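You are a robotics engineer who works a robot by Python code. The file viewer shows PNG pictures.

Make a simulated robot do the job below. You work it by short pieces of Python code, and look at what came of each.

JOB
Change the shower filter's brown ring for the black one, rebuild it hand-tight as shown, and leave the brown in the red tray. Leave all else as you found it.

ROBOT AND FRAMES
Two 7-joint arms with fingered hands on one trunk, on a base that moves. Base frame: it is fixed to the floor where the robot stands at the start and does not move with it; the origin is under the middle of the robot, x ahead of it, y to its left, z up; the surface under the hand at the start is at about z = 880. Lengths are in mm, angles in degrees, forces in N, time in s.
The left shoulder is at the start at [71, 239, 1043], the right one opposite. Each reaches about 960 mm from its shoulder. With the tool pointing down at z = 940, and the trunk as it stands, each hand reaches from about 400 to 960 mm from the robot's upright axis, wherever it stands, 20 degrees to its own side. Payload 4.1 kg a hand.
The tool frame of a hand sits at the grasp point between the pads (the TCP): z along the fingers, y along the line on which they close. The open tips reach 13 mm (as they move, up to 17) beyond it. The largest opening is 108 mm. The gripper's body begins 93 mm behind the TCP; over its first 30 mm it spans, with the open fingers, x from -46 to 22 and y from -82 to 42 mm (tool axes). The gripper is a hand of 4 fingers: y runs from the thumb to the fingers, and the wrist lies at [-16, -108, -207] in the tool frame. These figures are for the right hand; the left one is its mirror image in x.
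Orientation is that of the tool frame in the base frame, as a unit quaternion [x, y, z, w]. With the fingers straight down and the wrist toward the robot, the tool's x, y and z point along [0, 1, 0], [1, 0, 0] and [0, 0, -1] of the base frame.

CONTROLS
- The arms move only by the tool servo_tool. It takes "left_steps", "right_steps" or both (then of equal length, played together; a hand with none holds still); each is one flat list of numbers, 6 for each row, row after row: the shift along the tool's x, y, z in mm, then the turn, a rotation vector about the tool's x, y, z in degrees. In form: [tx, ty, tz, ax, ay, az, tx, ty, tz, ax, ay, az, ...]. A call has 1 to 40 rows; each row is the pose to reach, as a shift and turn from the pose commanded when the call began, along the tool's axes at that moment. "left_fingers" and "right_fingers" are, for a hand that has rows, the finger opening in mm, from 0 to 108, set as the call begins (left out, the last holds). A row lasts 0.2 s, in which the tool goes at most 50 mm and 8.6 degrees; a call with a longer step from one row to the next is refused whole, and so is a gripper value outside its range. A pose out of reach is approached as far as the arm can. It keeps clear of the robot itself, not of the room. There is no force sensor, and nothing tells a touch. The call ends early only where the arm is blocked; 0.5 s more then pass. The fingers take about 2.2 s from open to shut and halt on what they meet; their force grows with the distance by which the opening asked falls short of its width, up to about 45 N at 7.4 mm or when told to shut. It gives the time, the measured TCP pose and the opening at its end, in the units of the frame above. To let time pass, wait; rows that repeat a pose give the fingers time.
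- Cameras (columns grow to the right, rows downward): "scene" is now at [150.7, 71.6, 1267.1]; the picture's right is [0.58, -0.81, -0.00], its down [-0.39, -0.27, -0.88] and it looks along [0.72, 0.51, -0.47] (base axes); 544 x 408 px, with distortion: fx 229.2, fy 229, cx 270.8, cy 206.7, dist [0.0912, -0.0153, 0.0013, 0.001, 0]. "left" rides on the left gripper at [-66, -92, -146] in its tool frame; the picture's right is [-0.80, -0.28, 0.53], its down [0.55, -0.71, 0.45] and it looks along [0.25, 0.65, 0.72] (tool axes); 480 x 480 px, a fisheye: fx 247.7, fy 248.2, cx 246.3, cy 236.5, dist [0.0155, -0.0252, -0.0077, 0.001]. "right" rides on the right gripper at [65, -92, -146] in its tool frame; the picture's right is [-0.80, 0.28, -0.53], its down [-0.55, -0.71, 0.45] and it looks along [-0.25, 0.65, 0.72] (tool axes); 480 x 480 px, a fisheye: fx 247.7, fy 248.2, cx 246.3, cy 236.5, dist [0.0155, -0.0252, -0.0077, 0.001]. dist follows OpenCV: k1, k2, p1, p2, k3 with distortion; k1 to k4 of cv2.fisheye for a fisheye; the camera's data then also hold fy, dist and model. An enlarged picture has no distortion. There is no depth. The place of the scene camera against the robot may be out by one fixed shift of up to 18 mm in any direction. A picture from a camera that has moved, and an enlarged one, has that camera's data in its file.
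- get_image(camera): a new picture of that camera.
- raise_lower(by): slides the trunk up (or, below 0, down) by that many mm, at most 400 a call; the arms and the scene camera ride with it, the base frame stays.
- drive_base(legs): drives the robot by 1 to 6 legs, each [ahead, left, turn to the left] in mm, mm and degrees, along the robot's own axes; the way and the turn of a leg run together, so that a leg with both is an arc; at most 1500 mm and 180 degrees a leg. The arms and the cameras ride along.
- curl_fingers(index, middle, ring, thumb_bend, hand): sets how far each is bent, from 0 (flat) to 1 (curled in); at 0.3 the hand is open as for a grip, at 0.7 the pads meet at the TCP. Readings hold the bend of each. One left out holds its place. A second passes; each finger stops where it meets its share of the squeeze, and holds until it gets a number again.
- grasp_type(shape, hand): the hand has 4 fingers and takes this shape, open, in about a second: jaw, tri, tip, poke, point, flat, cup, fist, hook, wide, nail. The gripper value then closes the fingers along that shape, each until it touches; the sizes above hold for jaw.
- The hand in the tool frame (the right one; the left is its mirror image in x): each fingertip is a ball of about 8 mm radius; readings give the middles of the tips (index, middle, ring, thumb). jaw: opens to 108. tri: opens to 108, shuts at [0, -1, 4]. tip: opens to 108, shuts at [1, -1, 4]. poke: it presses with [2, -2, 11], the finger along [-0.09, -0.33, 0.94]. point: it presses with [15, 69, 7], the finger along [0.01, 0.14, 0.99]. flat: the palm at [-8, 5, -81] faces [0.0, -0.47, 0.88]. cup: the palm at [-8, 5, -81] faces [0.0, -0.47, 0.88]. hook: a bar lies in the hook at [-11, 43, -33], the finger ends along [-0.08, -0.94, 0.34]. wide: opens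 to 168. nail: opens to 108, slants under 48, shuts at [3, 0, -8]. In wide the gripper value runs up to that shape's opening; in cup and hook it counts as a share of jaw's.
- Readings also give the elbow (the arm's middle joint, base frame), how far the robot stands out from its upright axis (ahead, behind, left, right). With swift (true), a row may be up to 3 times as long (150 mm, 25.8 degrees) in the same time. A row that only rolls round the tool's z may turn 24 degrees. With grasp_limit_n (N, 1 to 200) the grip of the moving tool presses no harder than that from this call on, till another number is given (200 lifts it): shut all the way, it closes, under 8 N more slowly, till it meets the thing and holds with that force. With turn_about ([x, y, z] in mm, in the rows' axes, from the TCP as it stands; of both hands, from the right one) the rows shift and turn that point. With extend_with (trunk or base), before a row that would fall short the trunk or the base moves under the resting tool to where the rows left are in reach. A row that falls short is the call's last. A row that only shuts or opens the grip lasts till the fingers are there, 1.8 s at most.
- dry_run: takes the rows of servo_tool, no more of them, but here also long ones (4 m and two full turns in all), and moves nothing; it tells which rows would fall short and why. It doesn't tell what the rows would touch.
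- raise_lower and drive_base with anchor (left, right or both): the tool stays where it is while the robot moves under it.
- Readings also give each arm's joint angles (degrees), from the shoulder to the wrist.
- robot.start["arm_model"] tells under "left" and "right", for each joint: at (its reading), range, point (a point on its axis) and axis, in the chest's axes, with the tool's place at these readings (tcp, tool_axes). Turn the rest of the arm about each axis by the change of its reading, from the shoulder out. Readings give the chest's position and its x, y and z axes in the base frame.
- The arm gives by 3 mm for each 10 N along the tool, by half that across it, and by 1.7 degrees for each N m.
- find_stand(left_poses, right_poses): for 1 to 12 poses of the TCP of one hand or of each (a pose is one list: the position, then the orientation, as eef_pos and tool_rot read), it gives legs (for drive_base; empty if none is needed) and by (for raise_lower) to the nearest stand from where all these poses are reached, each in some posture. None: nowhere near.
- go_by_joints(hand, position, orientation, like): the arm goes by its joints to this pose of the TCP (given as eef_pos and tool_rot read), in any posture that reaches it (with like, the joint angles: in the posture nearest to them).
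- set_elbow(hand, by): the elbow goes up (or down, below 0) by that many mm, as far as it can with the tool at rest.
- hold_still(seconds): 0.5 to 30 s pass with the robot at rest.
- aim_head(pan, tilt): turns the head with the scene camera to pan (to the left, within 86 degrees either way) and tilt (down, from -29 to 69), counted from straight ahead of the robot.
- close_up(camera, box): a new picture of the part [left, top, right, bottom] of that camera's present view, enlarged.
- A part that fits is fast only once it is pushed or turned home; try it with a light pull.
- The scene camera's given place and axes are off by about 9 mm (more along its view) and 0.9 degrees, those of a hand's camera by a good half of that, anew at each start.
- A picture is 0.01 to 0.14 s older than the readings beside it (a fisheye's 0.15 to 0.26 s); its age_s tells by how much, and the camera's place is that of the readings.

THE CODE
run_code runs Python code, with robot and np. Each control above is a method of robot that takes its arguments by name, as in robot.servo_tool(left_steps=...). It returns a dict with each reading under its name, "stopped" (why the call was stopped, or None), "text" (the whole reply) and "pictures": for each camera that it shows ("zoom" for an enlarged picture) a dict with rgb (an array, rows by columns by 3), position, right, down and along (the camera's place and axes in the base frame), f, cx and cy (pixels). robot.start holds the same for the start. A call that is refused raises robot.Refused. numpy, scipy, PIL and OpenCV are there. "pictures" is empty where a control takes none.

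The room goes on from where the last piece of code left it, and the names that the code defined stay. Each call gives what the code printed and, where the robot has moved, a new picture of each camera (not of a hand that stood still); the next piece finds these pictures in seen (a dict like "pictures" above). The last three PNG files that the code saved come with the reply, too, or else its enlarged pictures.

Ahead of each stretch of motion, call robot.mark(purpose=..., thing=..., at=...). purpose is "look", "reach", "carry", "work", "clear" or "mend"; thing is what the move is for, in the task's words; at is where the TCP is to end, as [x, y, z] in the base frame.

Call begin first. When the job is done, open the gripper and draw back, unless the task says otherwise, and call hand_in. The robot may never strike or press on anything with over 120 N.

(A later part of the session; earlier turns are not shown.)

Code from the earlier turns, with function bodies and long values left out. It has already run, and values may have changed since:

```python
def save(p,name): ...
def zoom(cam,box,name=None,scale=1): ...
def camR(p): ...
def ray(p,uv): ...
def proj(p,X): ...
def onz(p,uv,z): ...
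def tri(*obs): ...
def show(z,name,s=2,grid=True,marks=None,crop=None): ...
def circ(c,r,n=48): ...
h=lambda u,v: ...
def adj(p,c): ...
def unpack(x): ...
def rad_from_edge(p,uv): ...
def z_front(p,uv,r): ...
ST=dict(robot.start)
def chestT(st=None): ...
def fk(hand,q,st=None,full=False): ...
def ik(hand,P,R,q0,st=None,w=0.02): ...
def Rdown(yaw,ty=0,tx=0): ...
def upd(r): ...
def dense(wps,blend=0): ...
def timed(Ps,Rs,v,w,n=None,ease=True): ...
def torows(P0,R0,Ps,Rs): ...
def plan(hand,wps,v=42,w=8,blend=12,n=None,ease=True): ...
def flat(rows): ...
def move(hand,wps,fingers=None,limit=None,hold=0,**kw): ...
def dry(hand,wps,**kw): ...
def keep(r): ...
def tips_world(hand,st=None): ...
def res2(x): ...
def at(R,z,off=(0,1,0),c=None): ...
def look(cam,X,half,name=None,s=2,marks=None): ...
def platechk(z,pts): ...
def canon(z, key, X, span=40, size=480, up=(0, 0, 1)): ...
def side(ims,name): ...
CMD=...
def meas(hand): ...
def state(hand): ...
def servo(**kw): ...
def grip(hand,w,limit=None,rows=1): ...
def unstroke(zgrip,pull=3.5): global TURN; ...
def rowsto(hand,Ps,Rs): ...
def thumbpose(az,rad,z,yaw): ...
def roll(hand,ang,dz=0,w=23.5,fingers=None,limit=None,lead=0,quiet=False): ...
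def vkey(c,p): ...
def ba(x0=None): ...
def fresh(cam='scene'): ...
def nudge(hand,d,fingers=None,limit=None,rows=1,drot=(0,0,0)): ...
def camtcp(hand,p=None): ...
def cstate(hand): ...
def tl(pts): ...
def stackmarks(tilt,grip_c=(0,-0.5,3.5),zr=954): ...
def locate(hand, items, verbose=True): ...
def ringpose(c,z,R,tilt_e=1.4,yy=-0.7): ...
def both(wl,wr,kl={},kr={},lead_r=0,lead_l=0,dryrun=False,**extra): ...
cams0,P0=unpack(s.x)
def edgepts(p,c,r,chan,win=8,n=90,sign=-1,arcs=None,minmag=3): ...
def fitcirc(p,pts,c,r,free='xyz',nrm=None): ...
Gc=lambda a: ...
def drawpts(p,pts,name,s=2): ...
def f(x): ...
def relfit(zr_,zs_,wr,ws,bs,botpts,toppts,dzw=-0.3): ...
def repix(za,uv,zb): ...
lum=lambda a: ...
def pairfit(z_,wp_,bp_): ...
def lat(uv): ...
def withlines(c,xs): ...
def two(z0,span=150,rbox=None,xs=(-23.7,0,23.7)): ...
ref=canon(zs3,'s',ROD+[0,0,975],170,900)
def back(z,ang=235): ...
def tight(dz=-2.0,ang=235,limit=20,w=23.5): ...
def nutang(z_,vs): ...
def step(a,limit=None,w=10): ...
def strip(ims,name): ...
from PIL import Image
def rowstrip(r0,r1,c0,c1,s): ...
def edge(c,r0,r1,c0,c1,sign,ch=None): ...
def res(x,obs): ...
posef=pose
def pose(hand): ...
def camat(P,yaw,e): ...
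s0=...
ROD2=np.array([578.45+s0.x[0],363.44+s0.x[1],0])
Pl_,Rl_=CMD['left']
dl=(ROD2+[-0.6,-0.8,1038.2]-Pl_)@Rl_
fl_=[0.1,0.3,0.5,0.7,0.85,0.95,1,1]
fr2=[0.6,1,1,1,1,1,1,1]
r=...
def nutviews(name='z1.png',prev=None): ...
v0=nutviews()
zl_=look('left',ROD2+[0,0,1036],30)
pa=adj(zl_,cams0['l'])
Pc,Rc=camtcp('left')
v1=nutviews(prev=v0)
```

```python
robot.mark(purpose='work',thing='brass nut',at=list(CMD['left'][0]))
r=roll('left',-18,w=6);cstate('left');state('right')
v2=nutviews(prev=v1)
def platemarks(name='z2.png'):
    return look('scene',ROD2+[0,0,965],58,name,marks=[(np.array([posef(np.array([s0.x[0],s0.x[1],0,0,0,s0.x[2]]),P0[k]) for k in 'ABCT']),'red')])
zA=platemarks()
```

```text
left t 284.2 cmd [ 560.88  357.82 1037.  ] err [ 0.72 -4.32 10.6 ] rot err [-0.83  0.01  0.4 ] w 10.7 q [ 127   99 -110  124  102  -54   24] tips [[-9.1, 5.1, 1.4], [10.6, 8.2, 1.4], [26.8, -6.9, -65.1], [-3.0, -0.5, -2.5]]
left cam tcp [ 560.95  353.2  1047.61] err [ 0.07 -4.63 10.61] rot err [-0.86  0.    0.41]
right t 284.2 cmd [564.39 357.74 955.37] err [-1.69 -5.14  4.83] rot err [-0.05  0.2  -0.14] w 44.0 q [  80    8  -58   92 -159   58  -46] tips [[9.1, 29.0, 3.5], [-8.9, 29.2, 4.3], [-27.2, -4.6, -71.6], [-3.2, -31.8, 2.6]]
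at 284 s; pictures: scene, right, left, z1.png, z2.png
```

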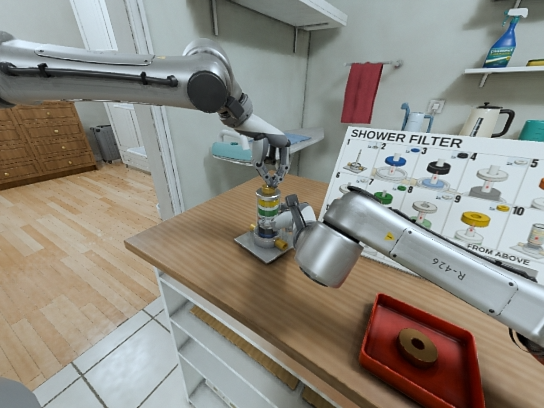

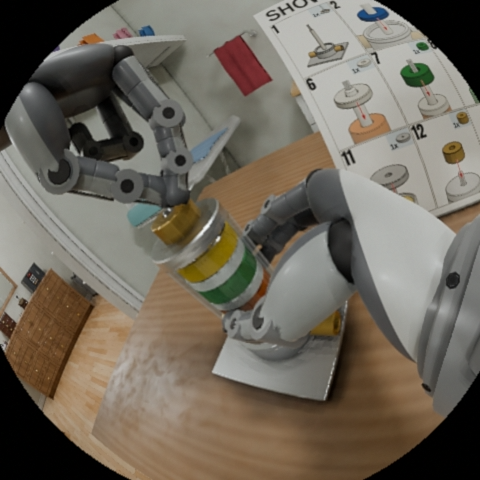

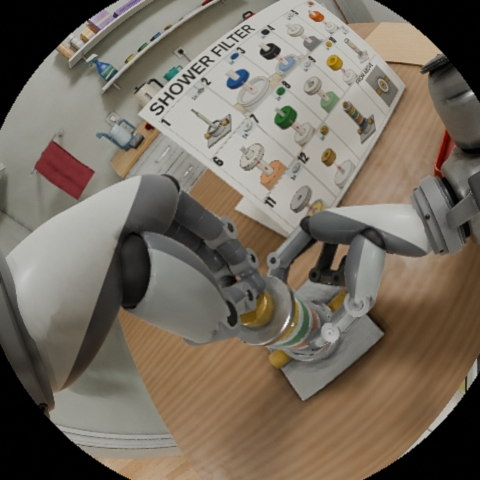

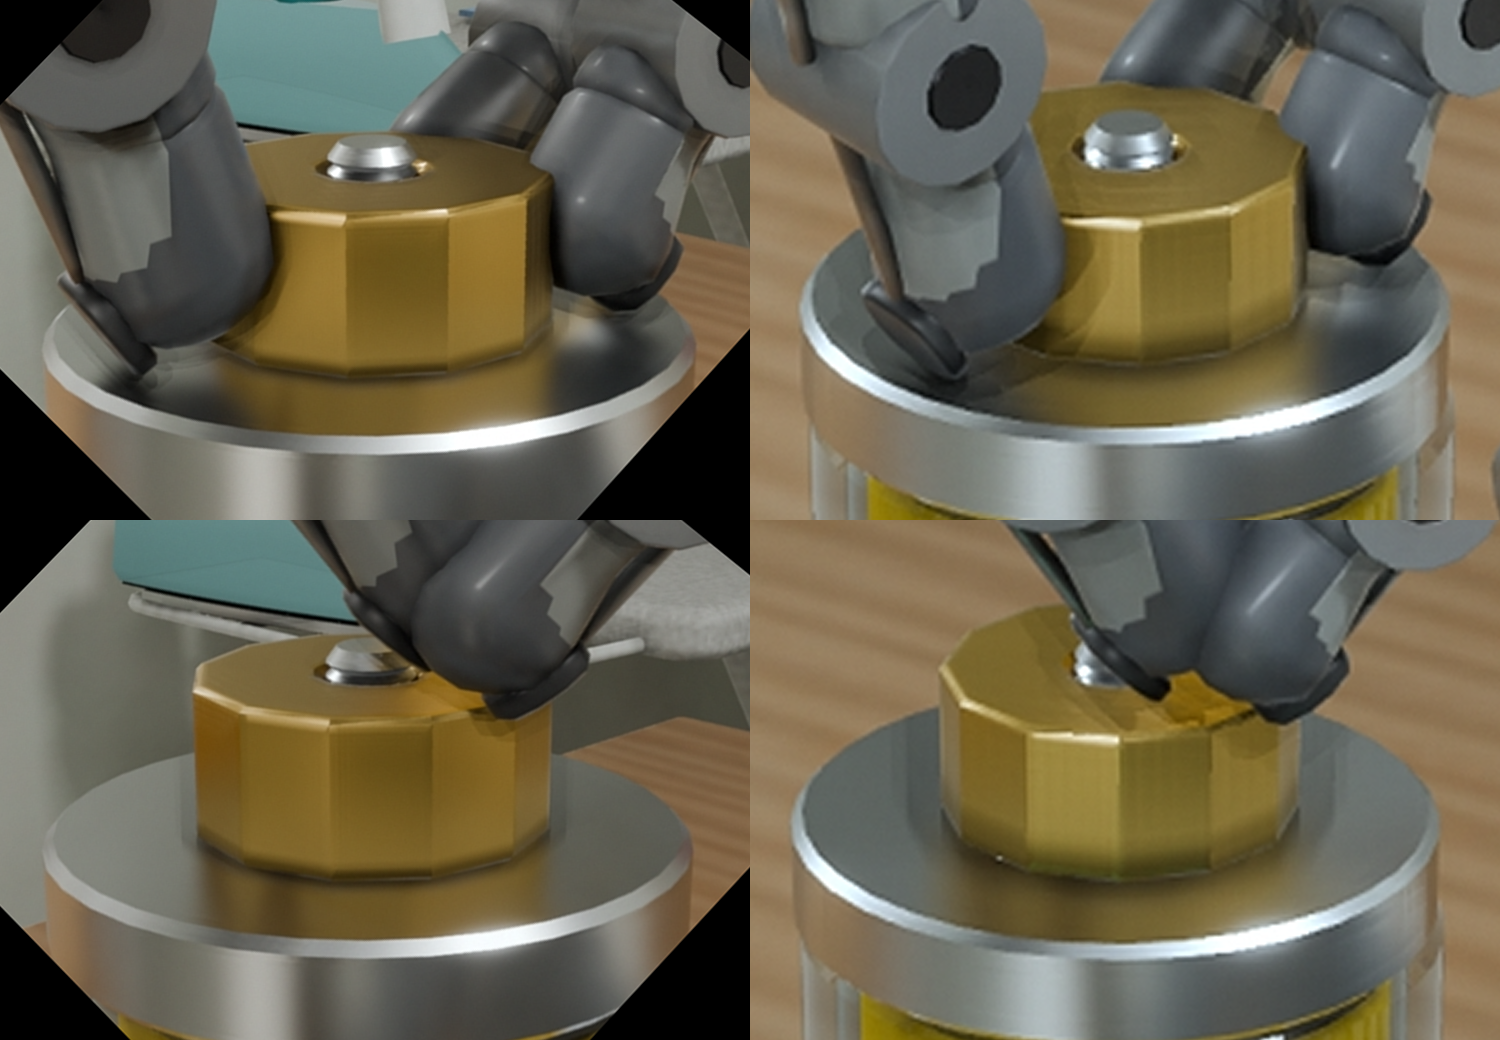

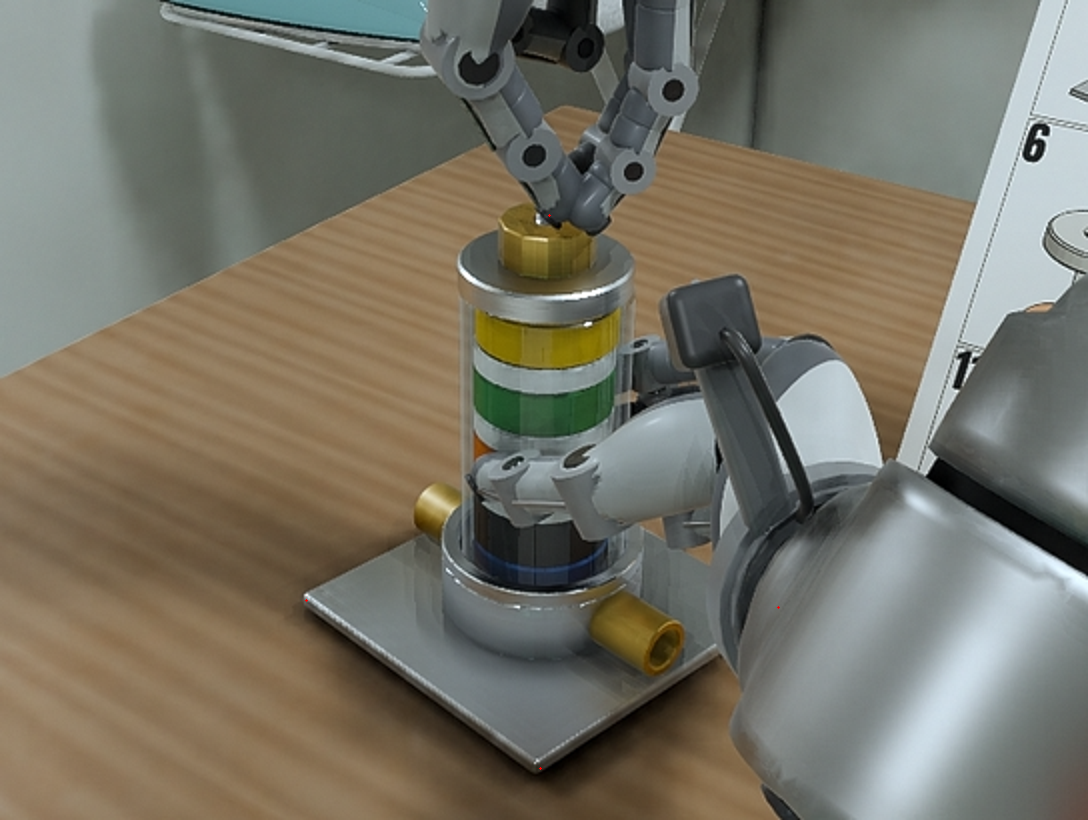

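```python
Pl_,Rl_=CMD['left'];Pr_,Rr_=CMD['right']
wl=[(Pl_+[0,0,35],Rl_),(Pl_+[-12,25,65],Rl_),(np.array([510,460,1115.]),Rdown(-24))]
wr=[(Pr_+[-2,0,0]-Rr_[:,2]*70,Rr_),(Pr_+[-8,0,0]-Rr_[:,2]*150,Rr_)]
both(wl,wr,kl=dict(v=24),kr=dict(v=32),lead_r=4,dryrun=True)
robot.mark(purpose='clear',thing='shower filter',at=[510,460,1115])
both(wl,wr,kl=dict(v=24),kr=dict(v=32),lead_r=4,left_fingers=70,right_fingers=90)
zA=platemarks('z1.png')
zR=look('right',ROD2+[0,0,970],75,'z2.png')
t15=look('scene',ROD2+[0,0,975],45)
side([ref,canon(t15,'s',ROD2+[0,0,975],170,900)],'z3.png')
```

```text
11 every row is in reach
left fingertips at the last pose, as now bent (base frame): [[511.0, 450.0, 1114.0], [523.0, 466.0, 1113.0], [515.0, 488.0, 1180.0], [508.0, 458.0, 1117.0]]
right fingertips at the last pose, as now bent (base frame): [[573.0, 223.0, 1020.0], [572.0, 216.0, 1003.0], [533.0, 143.0, 1014.0], [512.0, 222.0, 1009.0]]
left t 286.9 cmd [ 510.  460. 1115.] err [0.9 1.8 0.2] rot err [-0.1  -0.06 -0.08] w 69.6 q [ 130  109 -101  113  113  -72    7] tips [[-8.6, 42.8, 4.3], [9.2, 42.0, 3.9], [26.6, -6.6, -60.2], [5.0, -42.5, 3.2]]
right t 286.9 cmd [ 544.27  219.19 1011.57] err [-0.57 -0.39  1.33] rot err [ 0.11  0.26 -0.22] w 88.2 q [  78   28  -52  114 -148   64  -47] tips [[9.2, 52.0, 3.3], [-8.8, 51.8, 4.0], [-27.6, -8.0, -59.5], [-6.2, -51.2, 3.1]]
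at 287 s; pictures: scene, right, left, z1.png, z2.png, z3.png
```

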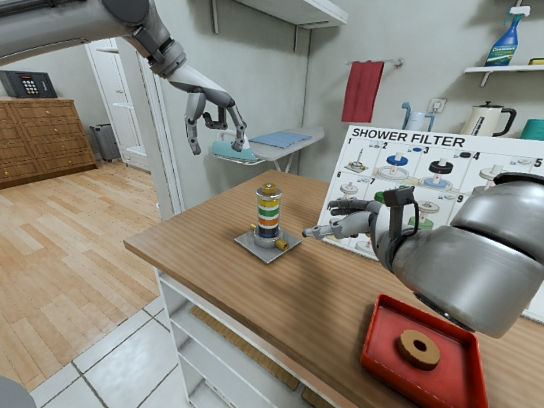

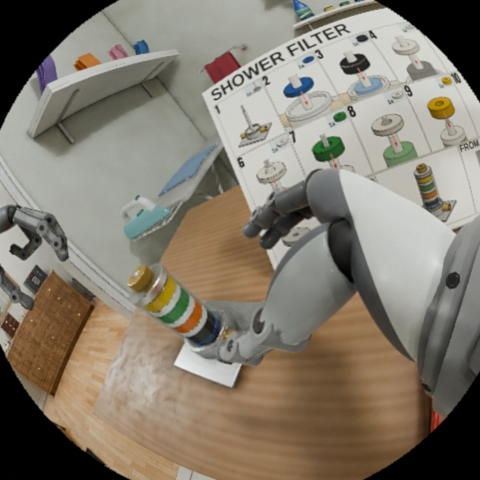

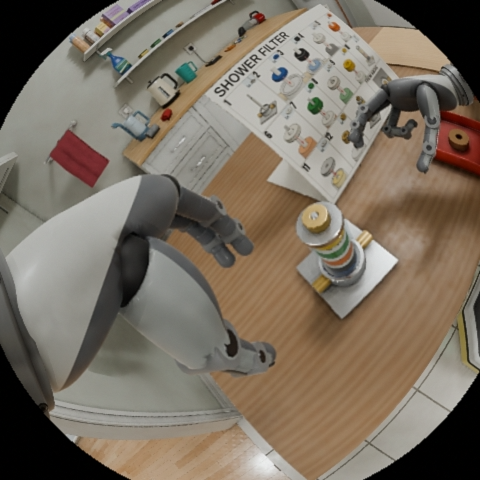

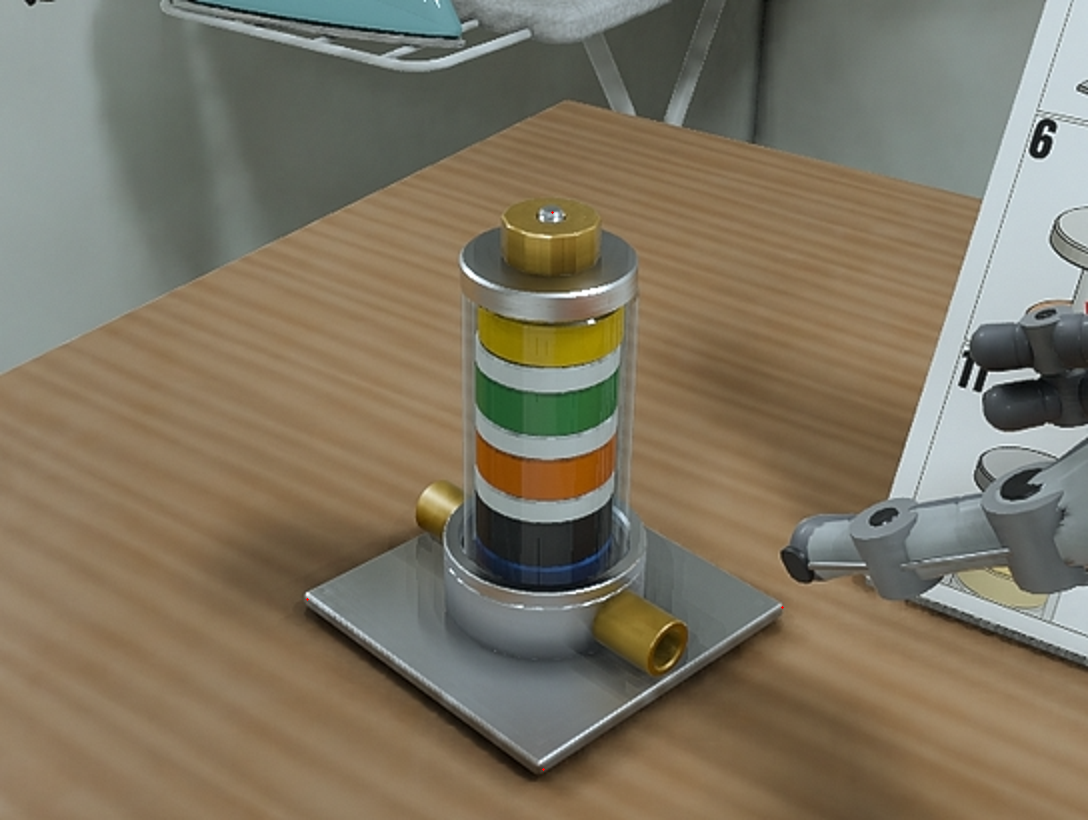

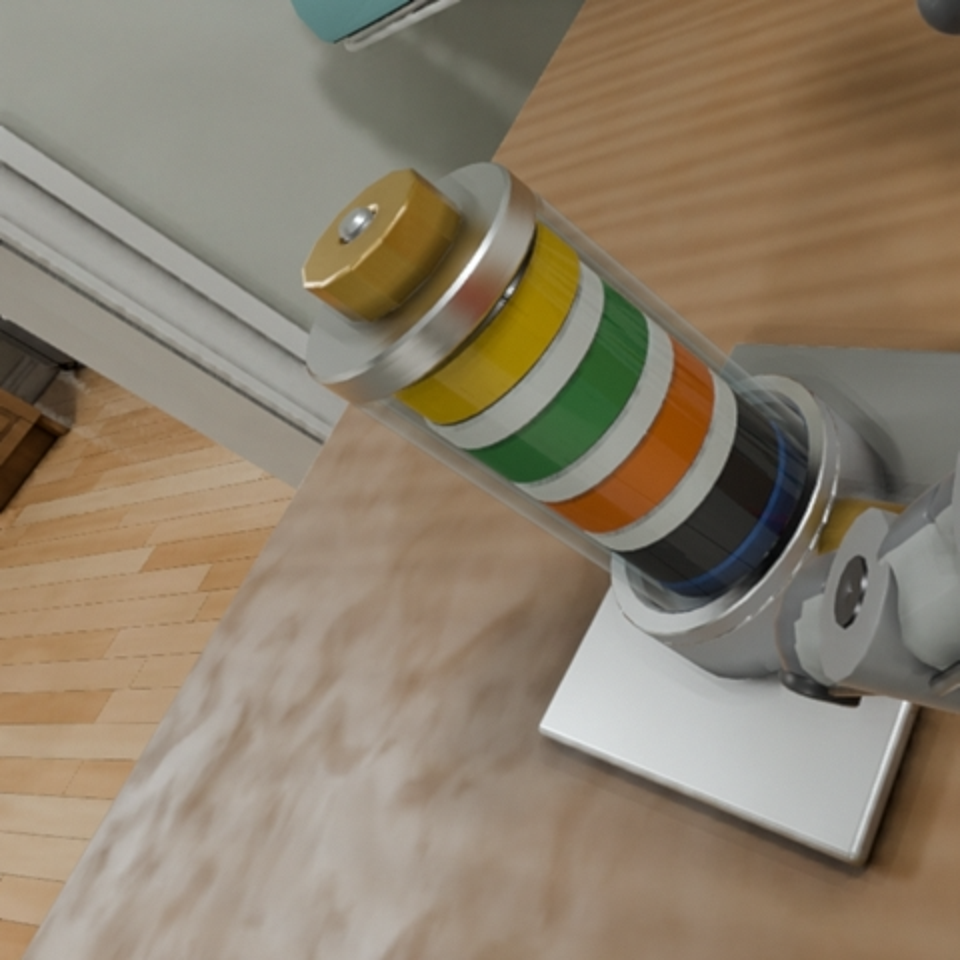

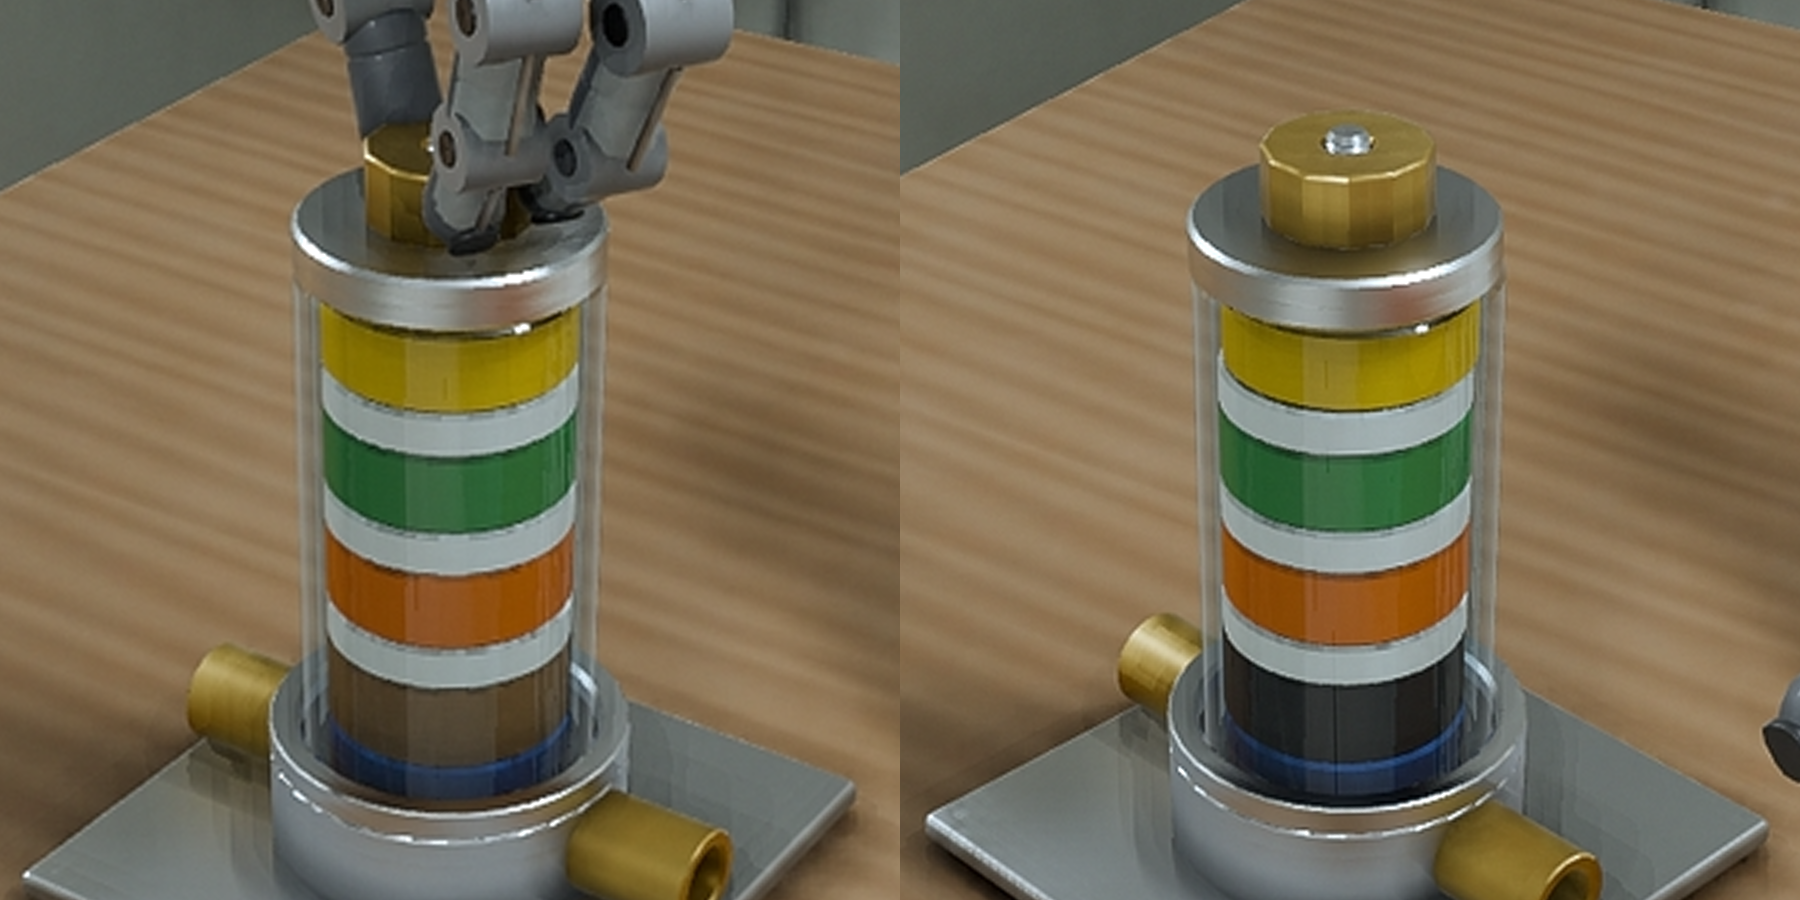

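Request:
hand_in()

```text
Handed in.
```

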